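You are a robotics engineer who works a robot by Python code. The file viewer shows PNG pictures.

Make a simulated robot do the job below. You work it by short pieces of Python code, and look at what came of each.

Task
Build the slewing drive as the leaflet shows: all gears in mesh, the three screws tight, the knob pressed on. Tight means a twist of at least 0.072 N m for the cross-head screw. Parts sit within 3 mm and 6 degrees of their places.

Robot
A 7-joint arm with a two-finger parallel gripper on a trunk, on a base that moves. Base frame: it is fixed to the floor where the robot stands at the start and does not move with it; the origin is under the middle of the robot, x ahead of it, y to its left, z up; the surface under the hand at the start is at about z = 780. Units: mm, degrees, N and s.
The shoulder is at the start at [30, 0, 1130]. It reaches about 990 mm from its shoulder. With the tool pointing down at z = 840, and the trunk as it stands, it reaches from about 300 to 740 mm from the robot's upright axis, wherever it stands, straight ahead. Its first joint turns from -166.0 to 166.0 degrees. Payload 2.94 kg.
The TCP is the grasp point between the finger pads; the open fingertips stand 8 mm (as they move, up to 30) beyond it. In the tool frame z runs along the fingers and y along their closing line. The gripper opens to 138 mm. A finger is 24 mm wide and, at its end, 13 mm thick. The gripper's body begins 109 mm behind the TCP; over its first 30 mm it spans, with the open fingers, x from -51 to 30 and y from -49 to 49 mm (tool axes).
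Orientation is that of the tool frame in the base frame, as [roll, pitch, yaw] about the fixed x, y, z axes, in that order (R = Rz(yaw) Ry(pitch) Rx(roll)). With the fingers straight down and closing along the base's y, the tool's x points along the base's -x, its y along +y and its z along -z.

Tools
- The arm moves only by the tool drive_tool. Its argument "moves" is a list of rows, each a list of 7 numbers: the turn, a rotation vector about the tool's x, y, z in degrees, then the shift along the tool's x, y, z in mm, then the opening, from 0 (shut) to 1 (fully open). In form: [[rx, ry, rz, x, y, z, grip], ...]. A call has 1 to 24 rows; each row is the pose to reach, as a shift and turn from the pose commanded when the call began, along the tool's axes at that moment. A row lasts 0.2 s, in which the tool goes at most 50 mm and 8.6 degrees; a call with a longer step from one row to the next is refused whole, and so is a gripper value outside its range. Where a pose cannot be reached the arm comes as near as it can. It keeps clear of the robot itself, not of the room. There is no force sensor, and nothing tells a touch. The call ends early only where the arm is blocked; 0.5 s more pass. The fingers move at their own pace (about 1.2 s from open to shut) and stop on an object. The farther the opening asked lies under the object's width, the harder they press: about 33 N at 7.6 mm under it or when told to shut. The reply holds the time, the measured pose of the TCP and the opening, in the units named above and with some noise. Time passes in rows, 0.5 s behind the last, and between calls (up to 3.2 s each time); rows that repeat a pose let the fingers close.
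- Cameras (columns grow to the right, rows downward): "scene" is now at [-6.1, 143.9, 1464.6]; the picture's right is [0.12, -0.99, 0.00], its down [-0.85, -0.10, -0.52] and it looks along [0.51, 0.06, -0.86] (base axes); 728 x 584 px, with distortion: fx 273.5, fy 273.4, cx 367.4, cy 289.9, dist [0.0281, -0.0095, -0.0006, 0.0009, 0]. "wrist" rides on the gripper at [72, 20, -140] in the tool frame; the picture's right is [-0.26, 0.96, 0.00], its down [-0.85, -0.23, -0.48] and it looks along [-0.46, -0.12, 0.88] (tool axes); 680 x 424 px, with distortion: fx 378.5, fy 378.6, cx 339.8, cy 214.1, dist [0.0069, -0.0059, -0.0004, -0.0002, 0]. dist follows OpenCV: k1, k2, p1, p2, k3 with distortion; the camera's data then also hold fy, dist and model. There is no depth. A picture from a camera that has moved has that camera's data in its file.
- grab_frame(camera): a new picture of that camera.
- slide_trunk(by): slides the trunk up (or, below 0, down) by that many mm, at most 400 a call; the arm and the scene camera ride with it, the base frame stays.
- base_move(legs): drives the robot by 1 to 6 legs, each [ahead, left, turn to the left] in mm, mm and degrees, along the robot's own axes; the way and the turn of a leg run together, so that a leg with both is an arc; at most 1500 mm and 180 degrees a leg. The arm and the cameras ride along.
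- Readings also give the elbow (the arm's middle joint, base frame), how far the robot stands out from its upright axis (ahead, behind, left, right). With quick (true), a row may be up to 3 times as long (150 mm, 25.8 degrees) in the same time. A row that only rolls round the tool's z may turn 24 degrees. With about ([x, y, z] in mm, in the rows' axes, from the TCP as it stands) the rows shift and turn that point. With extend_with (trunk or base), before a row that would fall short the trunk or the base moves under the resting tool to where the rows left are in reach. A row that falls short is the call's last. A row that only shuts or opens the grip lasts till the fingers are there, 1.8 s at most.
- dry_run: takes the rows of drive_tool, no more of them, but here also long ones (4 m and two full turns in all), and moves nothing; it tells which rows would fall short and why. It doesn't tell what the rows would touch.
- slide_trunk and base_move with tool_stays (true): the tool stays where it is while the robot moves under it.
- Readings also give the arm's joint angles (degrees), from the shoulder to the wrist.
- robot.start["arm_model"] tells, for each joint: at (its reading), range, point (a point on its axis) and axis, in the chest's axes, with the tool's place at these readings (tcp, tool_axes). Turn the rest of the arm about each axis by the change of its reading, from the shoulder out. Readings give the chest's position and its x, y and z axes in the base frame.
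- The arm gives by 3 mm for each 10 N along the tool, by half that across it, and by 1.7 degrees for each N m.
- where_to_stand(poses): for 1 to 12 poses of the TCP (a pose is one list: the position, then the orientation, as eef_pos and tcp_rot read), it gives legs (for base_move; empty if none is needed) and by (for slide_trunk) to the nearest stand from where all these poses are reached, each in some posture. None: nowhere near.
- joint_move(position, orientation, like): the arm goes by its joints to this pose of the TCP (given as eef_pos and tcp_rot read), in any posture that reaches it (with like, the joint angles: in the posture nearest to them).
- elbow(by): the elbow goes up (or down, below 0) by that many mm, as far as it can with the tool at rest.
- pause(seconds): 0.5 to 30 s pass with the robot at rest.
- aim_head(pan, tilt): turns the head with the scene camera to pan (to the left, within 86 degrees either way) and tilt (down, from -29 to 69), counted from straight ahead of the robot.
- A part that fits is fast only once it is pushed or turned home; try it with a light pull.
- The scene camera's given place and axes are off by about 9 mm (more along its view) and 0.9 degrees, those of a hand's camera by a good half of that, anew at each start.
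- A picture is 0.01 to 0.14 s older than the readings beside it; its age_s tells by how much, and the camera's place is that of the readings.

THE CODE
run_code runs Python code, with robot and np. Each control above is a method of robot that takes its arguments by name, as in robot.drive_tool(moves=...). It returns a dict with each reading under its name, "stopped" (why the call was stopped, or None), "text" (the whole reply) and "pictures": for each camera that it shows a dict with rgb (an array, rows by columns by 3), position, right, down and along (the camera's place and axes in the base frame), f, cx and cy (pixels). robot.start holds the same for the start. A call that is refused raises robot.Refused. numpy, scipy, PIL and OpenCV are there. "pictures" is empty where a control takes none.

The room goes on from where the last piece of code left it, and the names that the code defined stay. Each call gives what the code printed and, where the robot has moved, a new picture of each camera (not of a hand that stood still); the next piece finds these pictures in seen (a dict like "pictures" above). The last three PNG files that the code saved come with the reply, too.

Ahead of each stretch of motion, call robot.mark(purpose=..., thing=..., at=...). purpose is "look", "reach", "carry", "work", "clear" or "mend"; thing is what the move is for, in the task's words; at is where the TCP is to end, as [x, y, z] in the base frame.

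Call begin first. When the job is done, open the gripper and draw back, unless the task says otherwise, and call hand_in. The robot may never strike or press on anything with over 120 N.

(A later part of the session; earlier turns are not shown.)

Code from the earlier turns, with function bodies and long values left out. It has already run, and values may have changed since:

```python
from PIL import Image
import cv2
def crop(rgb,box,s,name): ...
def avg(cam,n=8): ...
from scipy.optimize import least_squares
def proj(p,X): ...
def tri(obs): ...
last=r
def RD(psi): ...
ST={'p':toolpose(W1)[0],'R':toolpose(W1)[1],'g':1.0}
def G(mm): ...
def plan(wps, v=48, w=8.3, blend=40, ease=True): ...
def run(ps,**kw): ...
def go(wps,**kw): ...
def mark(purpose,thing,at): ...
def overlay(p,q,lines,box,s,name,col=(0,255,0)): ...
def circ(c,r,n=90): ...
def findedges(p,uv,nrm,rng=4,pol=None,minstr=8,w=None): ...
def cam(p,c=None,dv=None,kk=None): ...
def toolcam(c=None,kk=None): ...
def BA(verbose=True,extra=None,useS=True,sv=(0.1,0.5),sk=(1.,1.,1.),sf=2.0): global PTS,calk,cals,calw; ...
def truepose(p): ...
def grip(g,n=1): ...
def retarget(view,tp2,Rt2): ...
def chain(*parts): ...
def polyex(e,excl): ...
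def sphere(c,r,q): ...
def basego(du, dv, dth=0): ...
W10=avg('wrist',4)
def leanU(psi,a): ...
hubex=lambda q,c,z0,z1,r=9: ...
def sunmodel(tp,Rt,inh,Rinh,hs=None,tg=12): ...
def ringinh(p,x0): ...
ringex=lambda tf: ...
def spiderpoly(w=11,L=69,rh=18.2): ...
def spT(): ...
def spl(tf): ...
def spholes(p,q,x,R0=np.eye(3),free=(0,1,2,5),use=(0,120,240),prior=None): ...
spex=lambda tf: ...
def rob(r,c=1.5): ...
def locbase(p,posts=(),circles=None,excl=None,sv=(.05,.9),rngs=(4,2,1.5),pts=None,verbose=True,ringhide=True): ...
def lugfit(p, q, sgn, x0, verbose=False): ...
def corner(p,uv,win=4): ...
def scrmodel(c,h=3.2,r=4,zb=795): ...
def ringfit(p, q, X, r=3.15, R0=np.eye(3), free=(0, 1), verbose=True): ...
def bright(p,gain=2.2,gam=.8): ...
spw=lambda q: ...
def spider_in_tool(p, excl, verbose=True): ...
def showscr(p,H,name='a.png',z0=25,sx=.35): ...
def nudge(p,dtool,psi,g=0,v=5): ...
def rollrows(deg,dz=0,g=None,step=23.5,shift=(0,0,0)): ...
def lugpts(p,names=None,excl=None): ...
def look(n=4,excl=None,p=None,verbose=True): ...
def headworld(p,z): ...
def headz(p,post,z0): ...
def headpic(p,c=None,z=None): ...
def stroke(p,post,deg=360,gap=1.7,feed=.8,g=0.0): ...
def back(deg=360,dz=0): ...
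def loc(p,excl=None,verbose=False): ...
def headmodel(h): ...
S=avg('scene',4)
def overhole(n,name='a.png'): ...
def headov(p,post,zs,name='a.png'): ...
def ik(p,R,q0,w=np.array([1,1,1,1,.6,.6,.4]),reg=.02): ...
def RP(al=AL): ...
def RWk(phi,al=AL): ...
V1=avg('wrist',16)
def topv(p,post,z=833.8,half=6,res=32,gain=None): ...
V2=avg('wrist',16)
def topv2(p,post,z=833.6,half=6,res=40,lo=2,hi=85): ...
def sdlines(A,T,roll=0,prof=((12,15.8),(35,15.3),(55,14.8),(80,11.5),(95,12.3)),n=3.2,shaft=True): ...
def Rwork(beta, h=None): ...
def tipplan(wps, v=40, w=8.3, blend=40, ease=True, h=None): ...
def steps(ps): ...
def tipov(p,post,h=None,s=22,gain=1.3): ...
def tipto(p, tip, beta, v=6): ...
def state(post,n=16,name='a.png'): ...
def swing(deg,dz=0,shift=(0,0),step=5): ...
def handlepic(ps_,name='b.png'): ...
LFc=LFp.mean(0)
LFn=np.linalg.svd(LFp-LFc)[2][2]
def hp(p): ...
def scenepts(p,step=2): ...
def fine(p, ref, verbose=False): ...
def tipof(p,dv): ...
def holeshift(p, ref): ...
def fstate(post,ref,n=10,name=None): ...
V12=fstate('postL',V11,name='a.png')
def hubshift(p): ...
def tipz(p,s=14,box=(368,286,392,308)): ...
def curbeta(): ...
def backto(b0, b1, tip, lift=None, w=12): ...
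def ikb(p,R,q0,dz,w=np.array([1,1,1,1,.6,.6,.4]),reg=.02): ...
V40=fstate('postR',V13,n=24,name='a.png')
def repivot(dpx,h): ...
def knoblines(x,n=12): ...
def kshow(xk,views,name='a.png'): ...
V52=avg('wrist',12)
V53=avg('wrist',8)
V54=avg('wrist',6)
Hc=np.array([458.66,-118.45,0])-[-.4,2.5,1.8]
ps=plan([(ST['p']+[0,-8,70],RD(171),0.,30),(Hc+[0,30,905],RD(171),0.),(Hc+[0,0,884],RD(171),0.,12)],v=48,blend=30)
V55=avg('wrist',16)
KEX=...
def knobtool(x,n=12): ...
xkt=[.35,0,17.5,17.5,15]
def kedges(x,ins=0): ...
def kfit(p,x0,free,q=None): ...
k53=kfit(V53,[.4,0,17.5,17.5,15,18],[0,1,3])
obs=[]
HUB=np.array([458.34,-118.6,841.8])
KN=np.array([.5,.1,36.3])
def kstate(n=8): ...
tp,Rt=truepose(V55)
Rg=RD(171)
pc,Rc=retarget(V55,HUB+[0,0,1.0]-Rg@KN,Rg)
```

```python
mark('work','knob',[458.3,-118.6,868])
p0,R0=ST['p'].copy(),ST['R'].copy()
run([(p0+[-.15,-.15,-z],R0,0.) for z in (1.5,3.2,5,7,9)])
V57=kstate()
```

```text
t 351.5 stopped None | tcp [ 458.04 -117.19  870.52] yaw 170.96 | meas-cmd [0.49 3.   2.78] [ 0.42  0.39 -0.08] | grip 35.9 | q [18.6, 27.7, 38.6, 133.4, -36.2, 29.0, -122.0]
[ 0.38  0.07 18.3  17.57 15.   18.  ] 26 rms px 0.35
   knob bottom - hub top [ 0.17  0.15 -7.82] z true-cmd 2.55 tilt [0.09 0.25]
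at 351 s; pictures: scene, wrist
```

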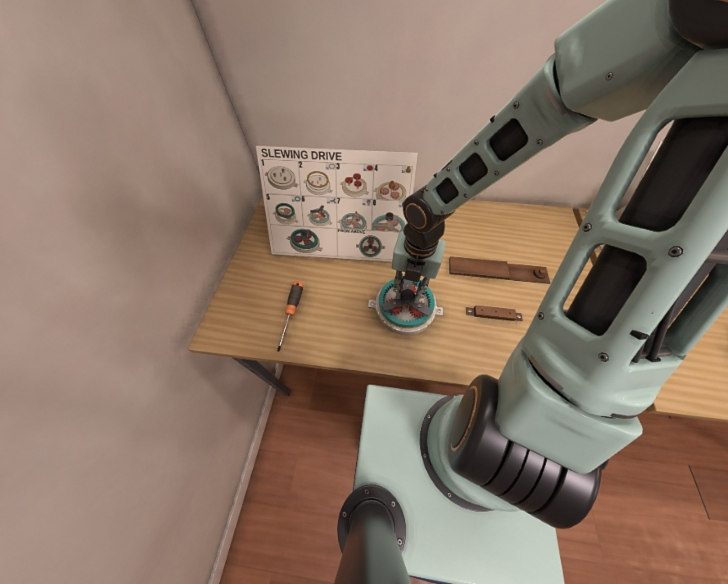

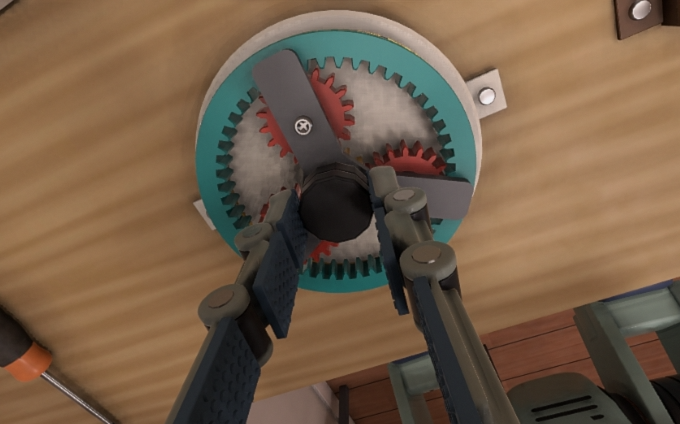

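```python
p0,R0=ST['p'].copy(),ST['R'].copy()
run([(p0+[0,0,-z],R0,0.) for z in (2,4,6,8)])
V58=kstate()
```

```text
t 352.5 stopped None | tcp [ 457.51 -117.46  870.71] yaw 171.12 | meas-cmd [-0.04  2.72 10.97] [ 0.21 -0.02  0.08] | grip 35.9 | q [17.8, 27.7, 38.0, 133.5, -36.9, 28.6, -121.2]
[ 0.28 -0.01 18.3  17.57 15.   18.  ] 28 rms px 0.38
   knob bottom - hub top [ 0.63  0.22 -7.96] z true-cmd 10.40 tilt [0.51 0.04]
at 352 s; pictures: scene, wrist
```

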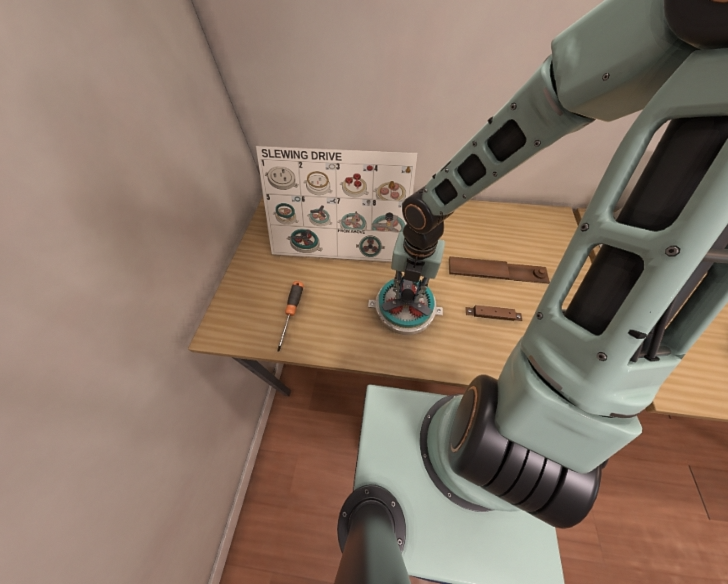

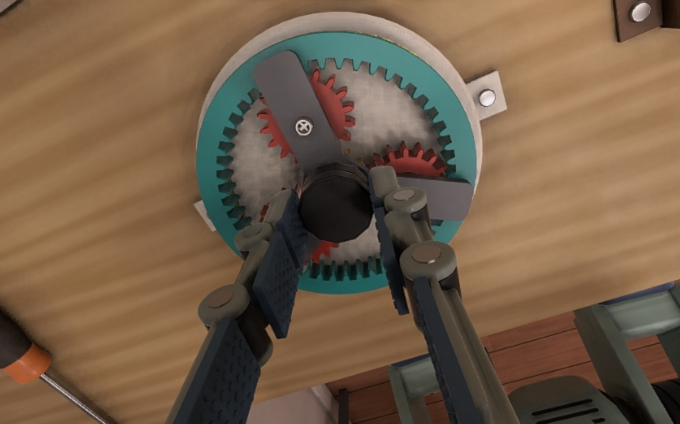

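```python
def leafview(p,c,half=(60,45),res=8):
    q=cam(p); ex=PTS['lfBR']-PTS['lfBL']; ex/=np.linalg.norm(ex); ey=np.cross(LFn,ex); ey*=np.sign(ey[2]); o=PTS['lfBL']-LFn*((PTS['lfBL']-LFc)@LFn)
    xs=c[0]+np.arange(-half[0],half[0],1/res); ys=c[1]-np.arange(-half[1],half[1],1/res); X,Y=np.meshgrid(xs,ys)
    uv=proj(q,o+X.reshape(-1,1)*ex+Y.reshape(-1,1)*ey).reshape(*X.shape,2).astype(np.float32)
    return cv2.remap(bright(p,1.5,.8)['rgb'],uv[...,0],uv[...,1],cv2.INTER_CUBIC)
Image.fromarray(np.hstack([leafview(W10,(108,50),(55,50),7),leafview(V12,(365,140),(55,50),7)])).save('a.png')
```

```text
at 352 s; pictures: a.png
```

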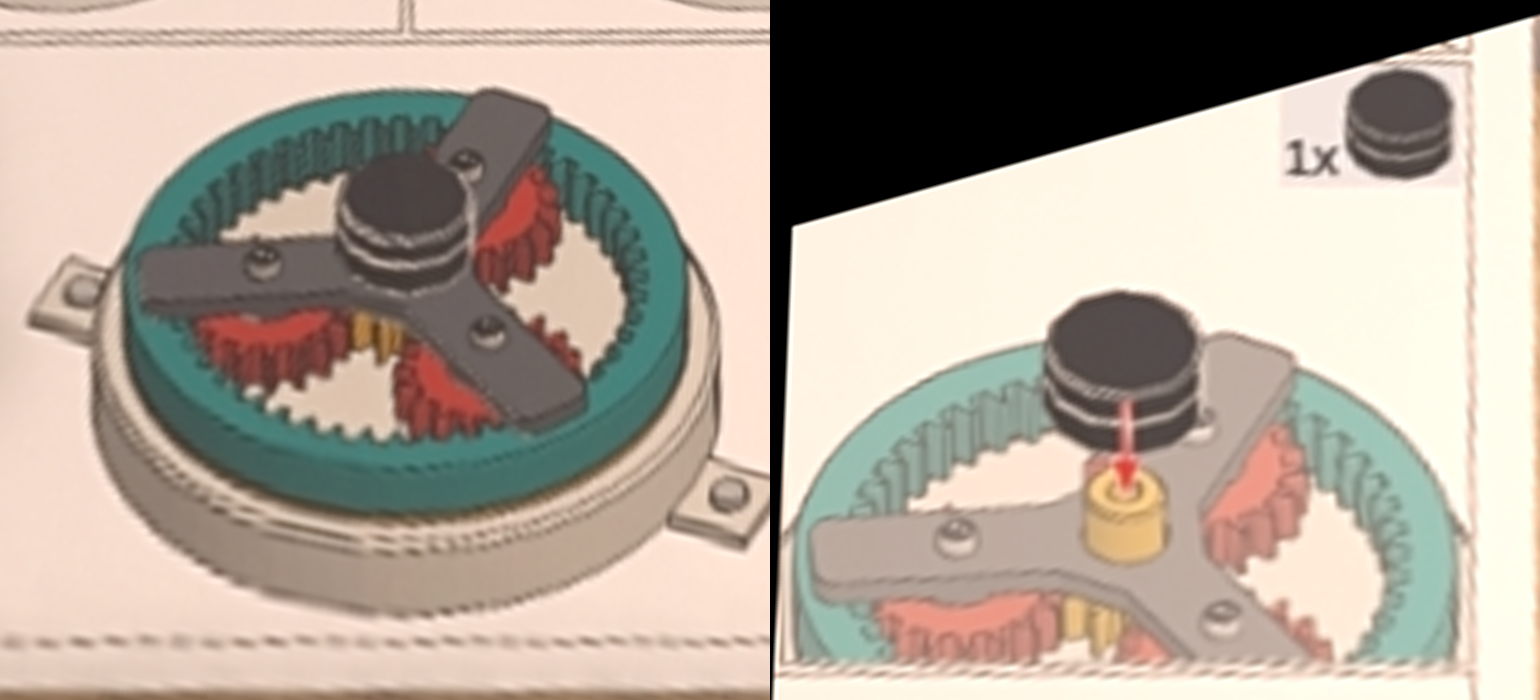

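```python
p0,R0=ST['p'].copy(),ST['R'].copy()
run([(p0+[0,0,z],R0,0.) for z in (4,8,11,13.3)])
V59=kstate()
Image.fromarray(np.hstack([np.array(Image.fromarray(bright(p,1.6,.8)['rgb']).crop((280,120,400,250)).resize((720,780),Image.BICUBIC)) for p in (V58,V59)])).save('a.png')
```

```text
t 353.5 stopped None | tcp [ 456.72 -118.46  874.42] yaw 170.99 | meas-cmd [-0.83  1.72  1.39] [ 0.24  0.06 -0.05] | grip 35.9 | q [19.0, 26.8, 39.2, 133.7, -35.8, 29.1, -122.1]
[ 0.15 -0.13 18.3  17.57 15.   18.  ] 26 rms px 0.38
   knob bottom - hub top [ 0.48  0.14 -4.18] z true-cmd 0.87 tilt [0.43 0.07]
at 353 s; pictures: scene, wrist, a.png
```

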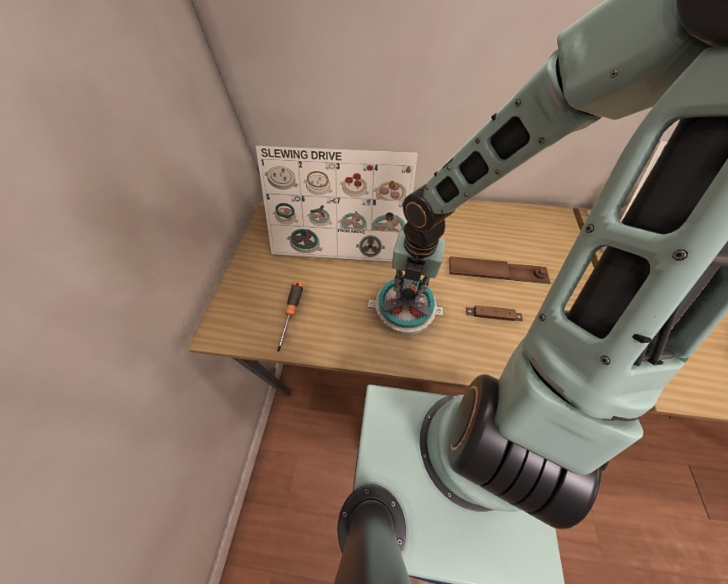

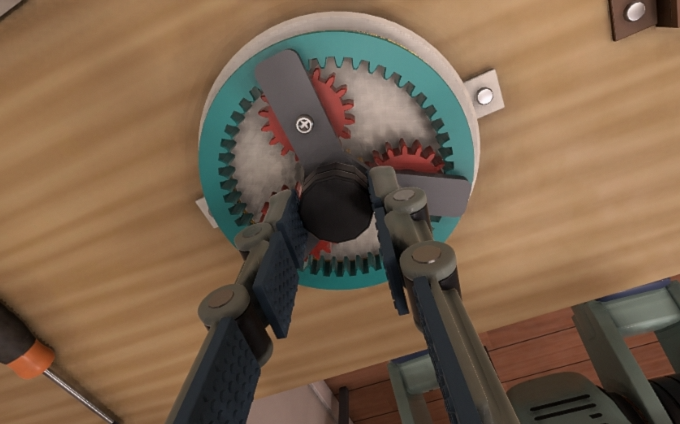

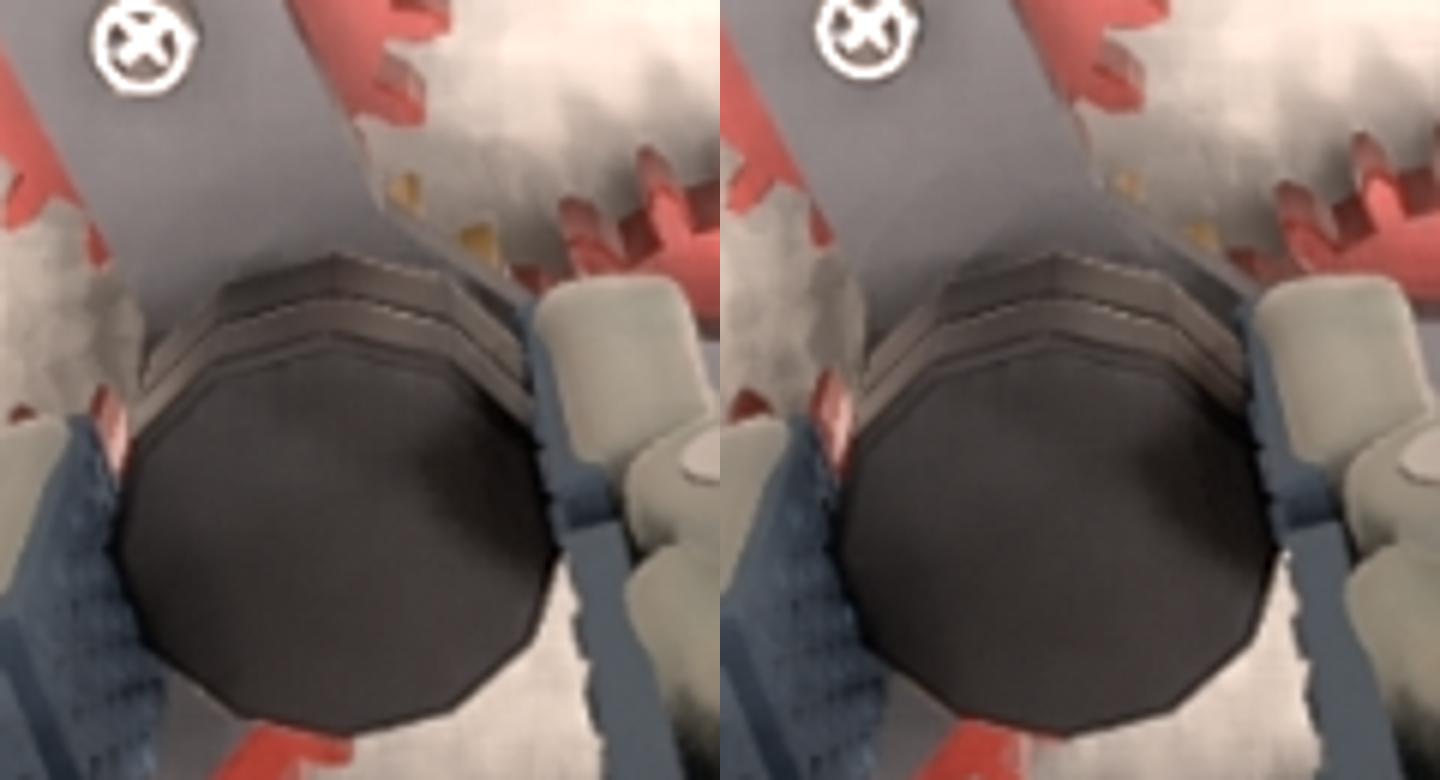

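```python
p0,R0=ST['p'].copy(),ST['R'].copy()
run([(p0+[0,0,z],R0,0.) for z in (1.3,2.5)])
V60=kstate()
Image.fromarray(np.hstack([np.array(Image.fromarray(bright(p,1.6,.8)['rgb']).crop((310,120,400,200)).resize((540,480),Image.BICUBIC)) for p in (V58,V59,V60)])).save('a.png')
```

```text
t 354.3 stopped None | tcp [ 457.23 -118.84  877.92] yaw 171.04 | meas-cmd [-0.32  1.34  2.39] [ 0.3  0.2 -0. ] | grip 35.9 | q [19.6, 26.6, 39.9, 133.5, -35.0, 29.8, -123.0]
[ 0.03 -0.19 18.3  17.57 15.   18.  ] 27 rms px 0.41
   knob bottom - hub top [ 0.35 -0.03 -0.68] z true-cmd 1.88 tilt [0.28 0.14]
at 354 s; pictures: scene, wrist, a.png
```

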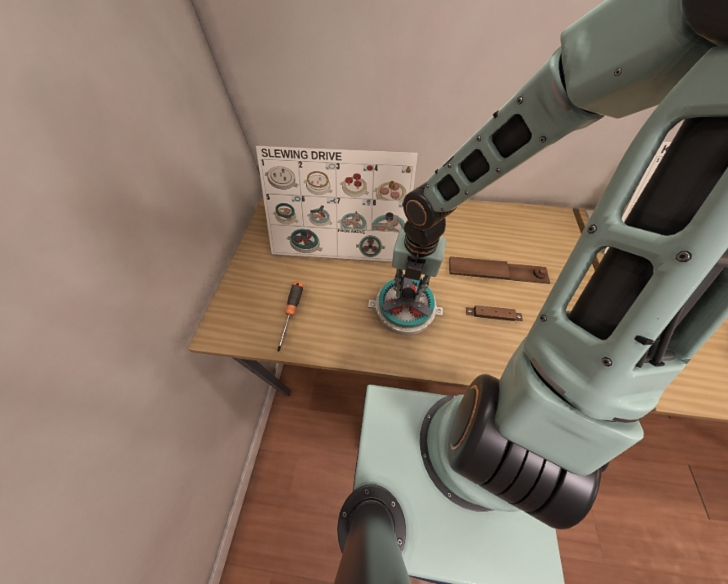

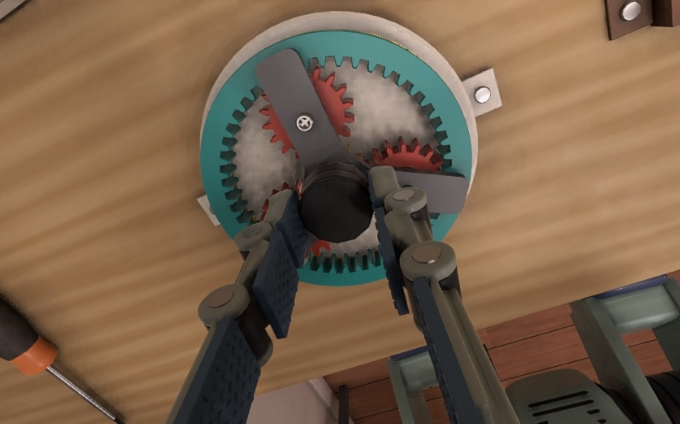

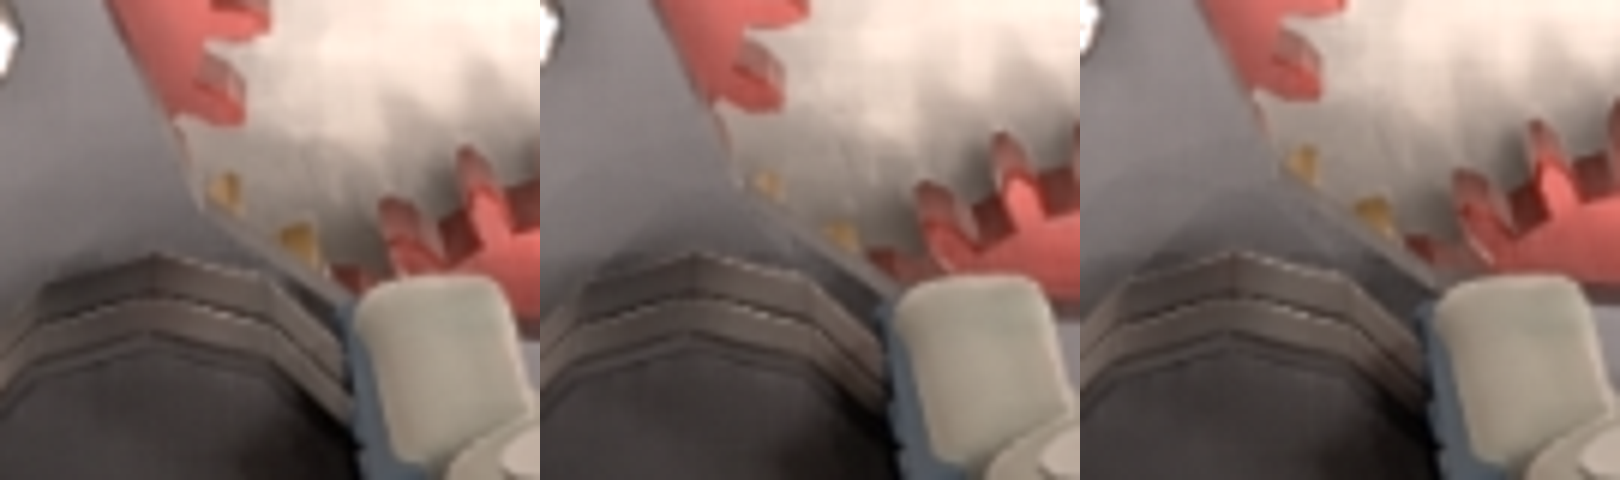

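```python
mark('mend','knob',[458.3,-118.6,870])
p0,R0=ST['p'].copy(),ST['R'].copy()
run([(p0+[0,0,-z],R0,0.) for z in (1.5,3.5,5.5,7.5,10,13,16)])
V61=kstate()
```

```text
t 356.0 stopped None | tcp [ 456.55 -117.67  869.27] yaw 171.02 | meas-cmd [-1.    2.51  9.74] [ 0.24 -0.07 -0.02] | grip 35.9 | q [17.8, 27.7, 38.0, 133.5, -37.0, 28.5, -121.1]
[ 0.23 -0.05 18.3  17.57 15.   18.  ] 29 rms px 0.37
   knob bottom - hub top [ 0.53  0.09 -8.02] z true-cmd 10.53 tilt [0.56 0.07]
at 356 s; pictures: scene, wrist
```

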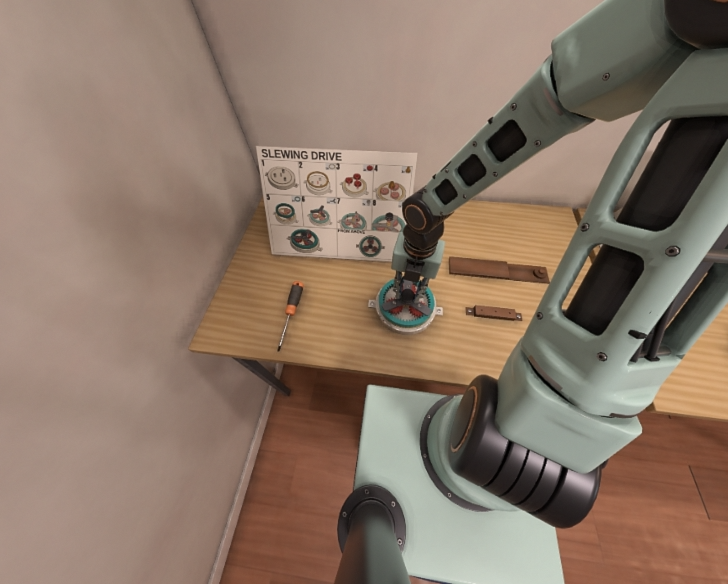

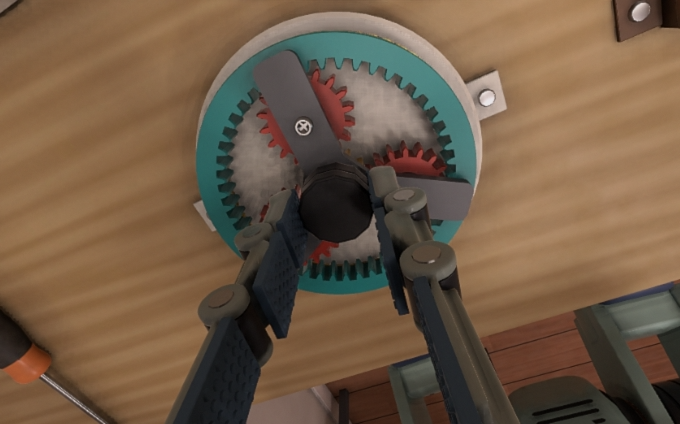

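```python
p0,R0=ST['p'].copy(),ST['R'].copy()
mark('clear','knob',[450,-118,950])
ps=chain(([(p0+[0,0,8.0],R0,0.,4)],dict(ease=False)),('hold',1,None))
run(ps); run([(ST['p'],R0,G(58))])
go([(ST['p']+[0,0,35],R0,G(66),20),(ST['p']+[-8,0,82],R0,G(80))],blend=10)
V70=avg('wrist',24); S70=avg('scene',12)
FEX=[[(140,190),(262,190),(280,240),(250,350),(210,424),(90,424)],[(405,140),(450,140),(520,240),(610,424),(490,424),(440,310)]]
print(loc(V70,FEX,verbose=True)[0]); q=cam(V70)
uv=proj(q,[458.66,-118.45,825]); box=(int(uv[0]-125),max(0,int(uv[1]-115)),int(uv[0]+125),int(uv[1]+115))
crop(bright(V70,1.3,.85)['rgb'],box,5,'a.png')
overlay(bright(V70,1.6,.8),q,knoblines([458.34,-118.6,851.8,17.57,842.8,17.4,833.8,6])+[circ(np.r_[PTS[n][:2],833.1],3.9) for n in ('postL','postF','postR')],(int(uv[0]-70),int(uv[1]-65),int(uv[0]+70),int(uv[1]+65)),8,'b.png');
for n in ('postL','postF','postR'): headz(V70,n,833.2)
```

```text
t 356.7 stopped None | tcp [ 457.09 -118.33  869.64] yaw 171.05 | meas-cmd [-0.46  1.86  2.11] [0.42 0.08 0.01] | grip 35.9 | q [18.3, 27.4, 38.4, 133.7, -36.6, 28.6, -121.5]
t 357.5 stopped None | tcp [ 457.05 -118.05  869.35] yaw 170.91 | meas-cmd [-0.5   2.14  1.82] [ 0.3   0.4  -0.13] | grip 58.4 | q [18.1, 27.7, 38.3, 133.6, -36.7, 28.7, -121.4]
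t 358.8 stopped None | tcp [ 447.16 -116.18  950.59] yaw 170.93 | meas-cmd [-2.39  4.01  1.05] [ 0.1   0.1  -0.11] | grip 80.4 | q [32.6, 14.5, 53.6, 132.9, -18.6, 39.4, -136.6]
dv [ 0.01 -0.01  0.    1.8  -0.78  0.86] +- [0.15 0.15 0.21] n 54 med 0.09 pts [-0.25  0.13 -0.1   0.05 -0.14  0.3  -0.06  0.08]
[ 448.95 -116.96  951.45]
head z 831.54 side [0.02 0.03] in tool [-14.58 -29.24 119.81]
head z 834.50 side [0.04 0.03] in tool [ 46.13  -5.97 117.28]
head z 833.29 side [0.02 0.33] in tool [ -4.33  34.61 118.13]
at 359 s; pictures: scene, wrist, a.png, b.png
```

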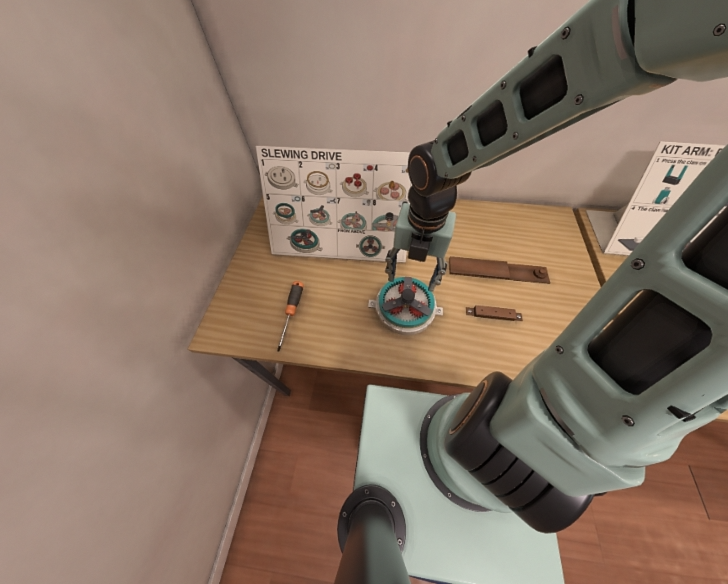

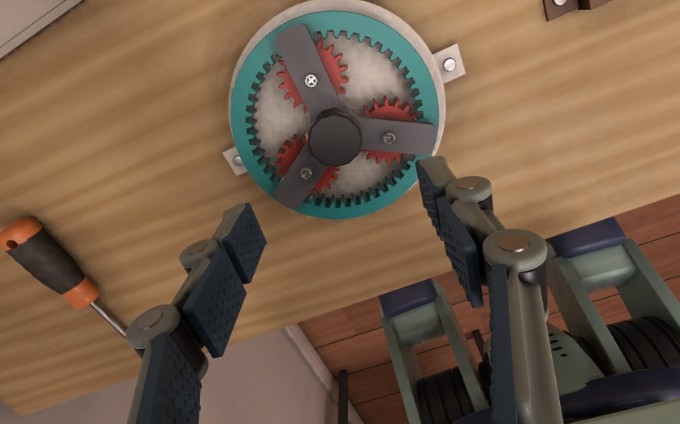

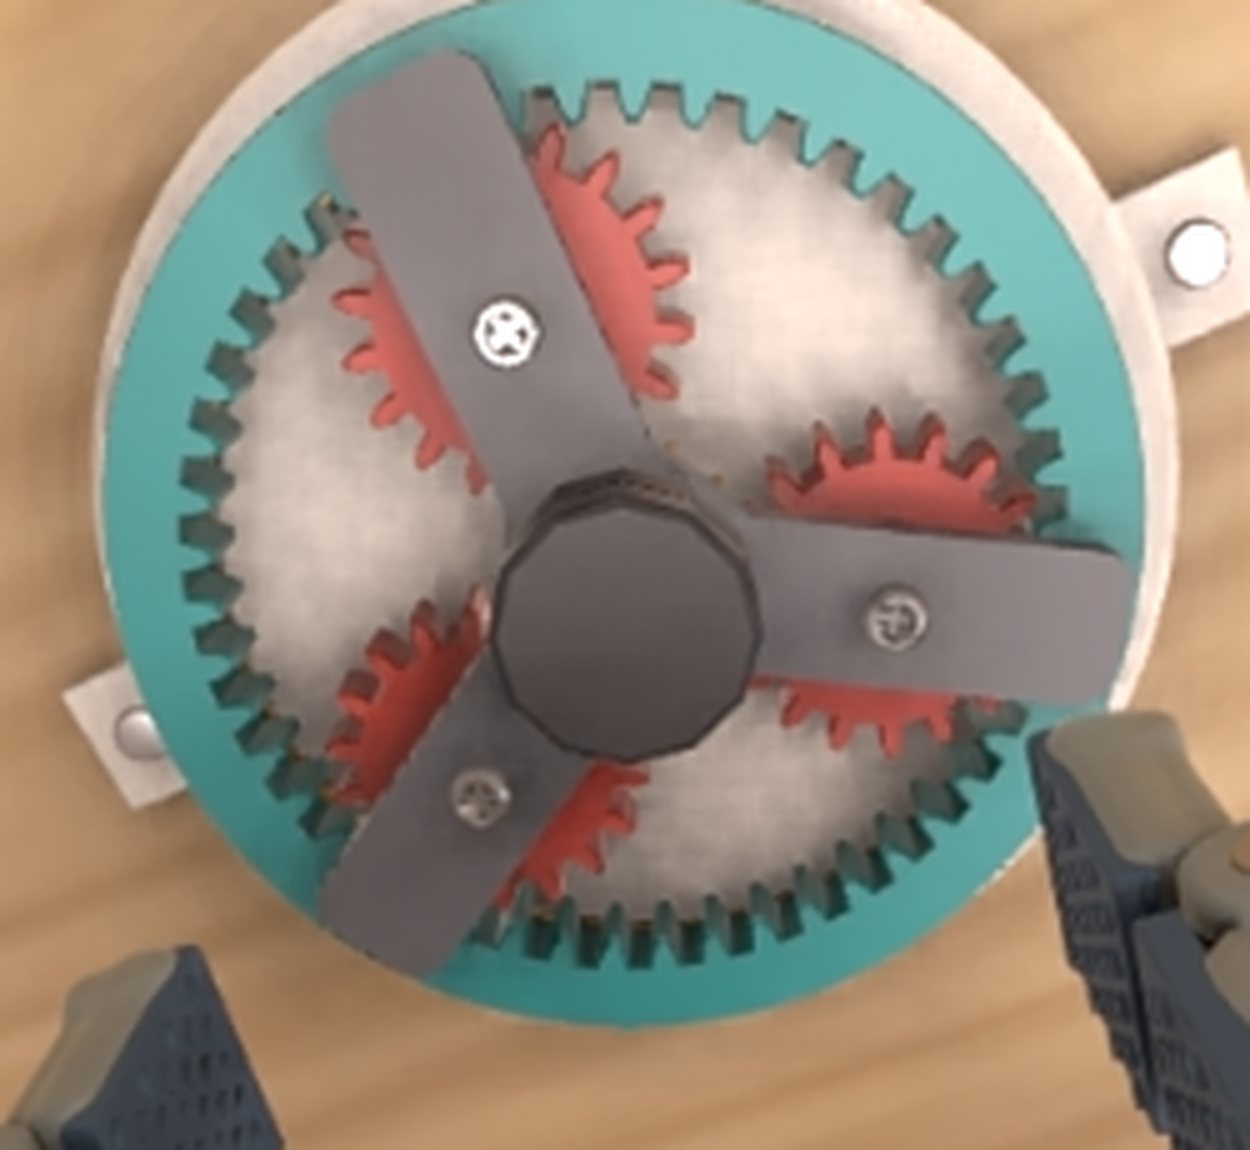

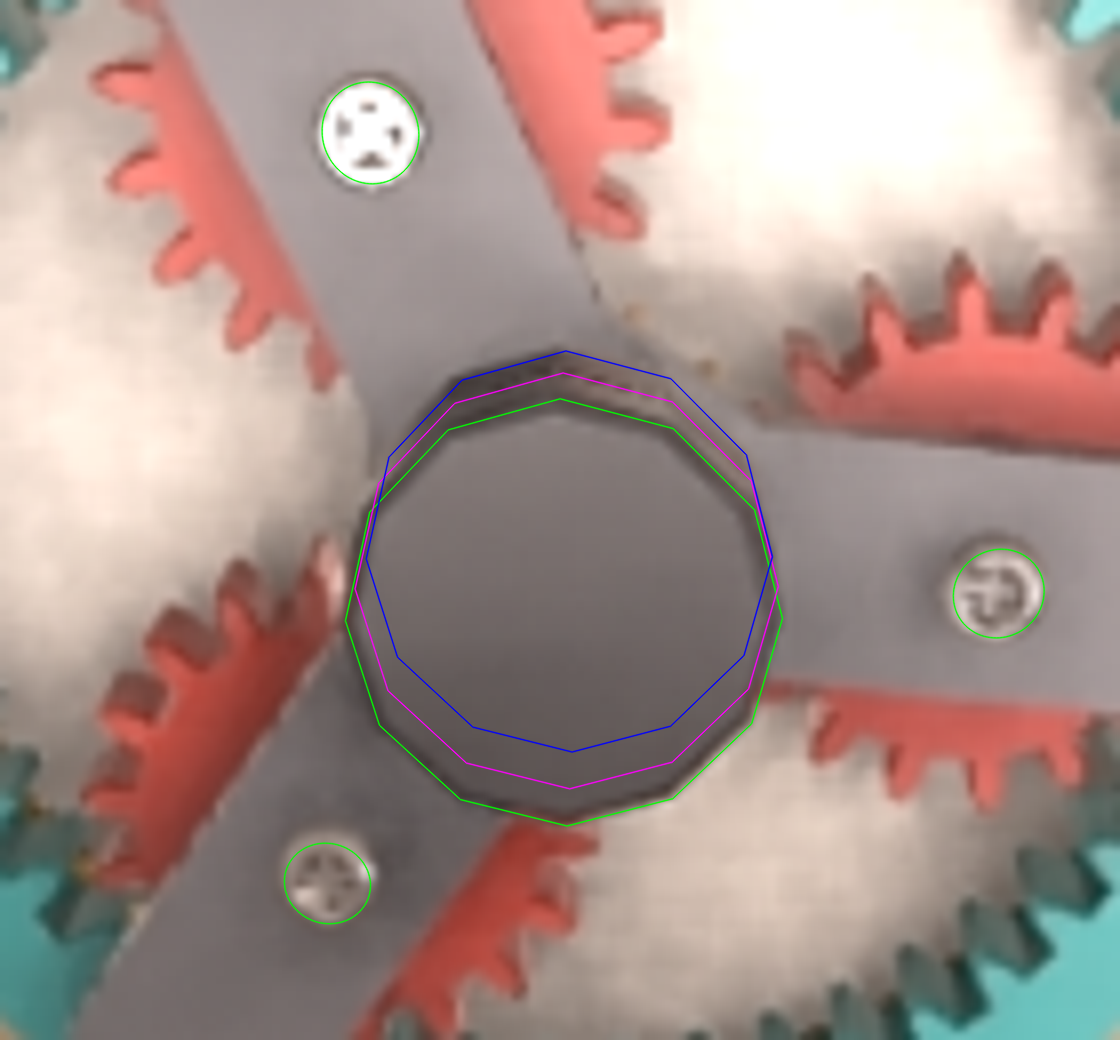

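```python
q=cam(V70); a=np.radians(np.arange(0,360,4)); N=np.c_[np.cos(a),np.sin(a),0*a]; x=np.array([458.66,-118.45,823.4])
for rng in (4,2):
    X=x+73.1*N; uv=proj(q,X); n=proj(q,X+.1*N)-uv; n/=np.linalg.norm(n,axis=1)[:,None]
    e,ok=findedges(V70,uv,n,rng,w=(1,0,-.3),minstr=8); ok&=polyex(e,FEX)&(((X-q['position'])*N).sum(1)>-5)
    s=least_squares(lambda y:rob((((proj(q,y+73.1*N)-e)*n).sum(1)/.4)[ok]),x); x=s.x
print('ring top centre',x,'off',x[:2]-[458.66,-118.45],ok.sum())
Image.fromarray(np.hstack([np.array(Image.fromarray(p['rgb']).crop((180,135,470,365)).resize((725,575),Image.LANCZOS)) for p in (S,S70)])).save('a.png')
```

```text
ring top centre [ 459.99 -117.92  824.11] off [1.33 0.53] 83
at 359 s; pictures: a.png
```

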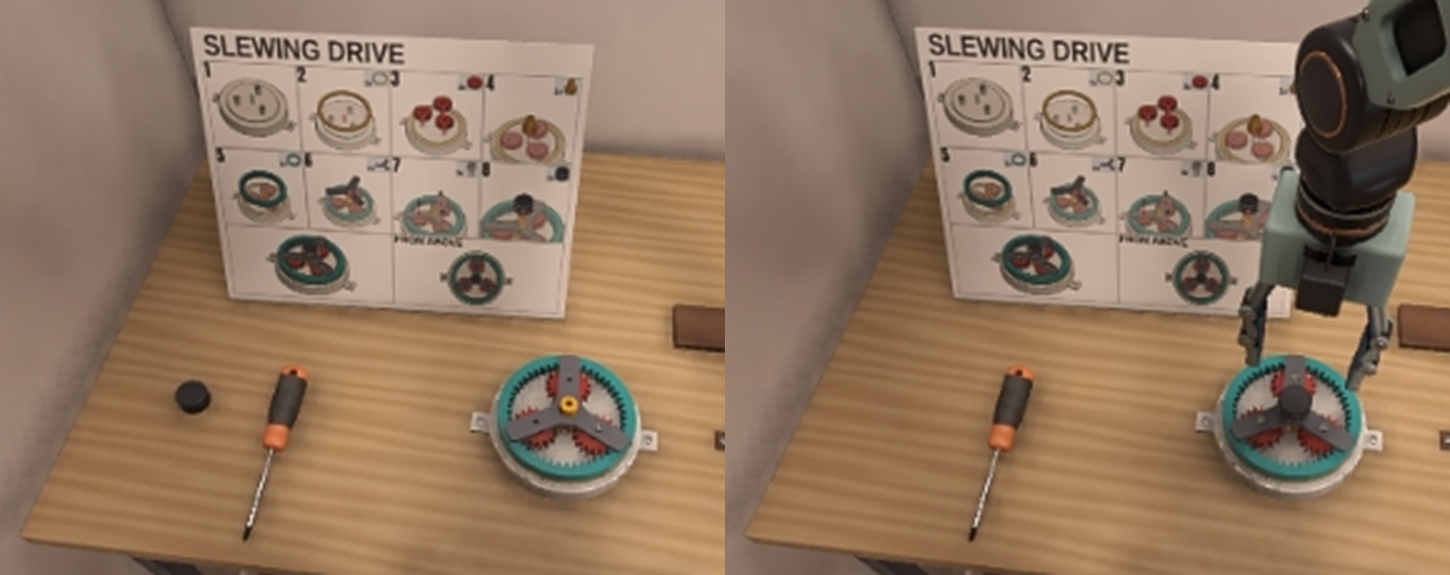

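Request:
hand_in()

```text
Handed in.
```

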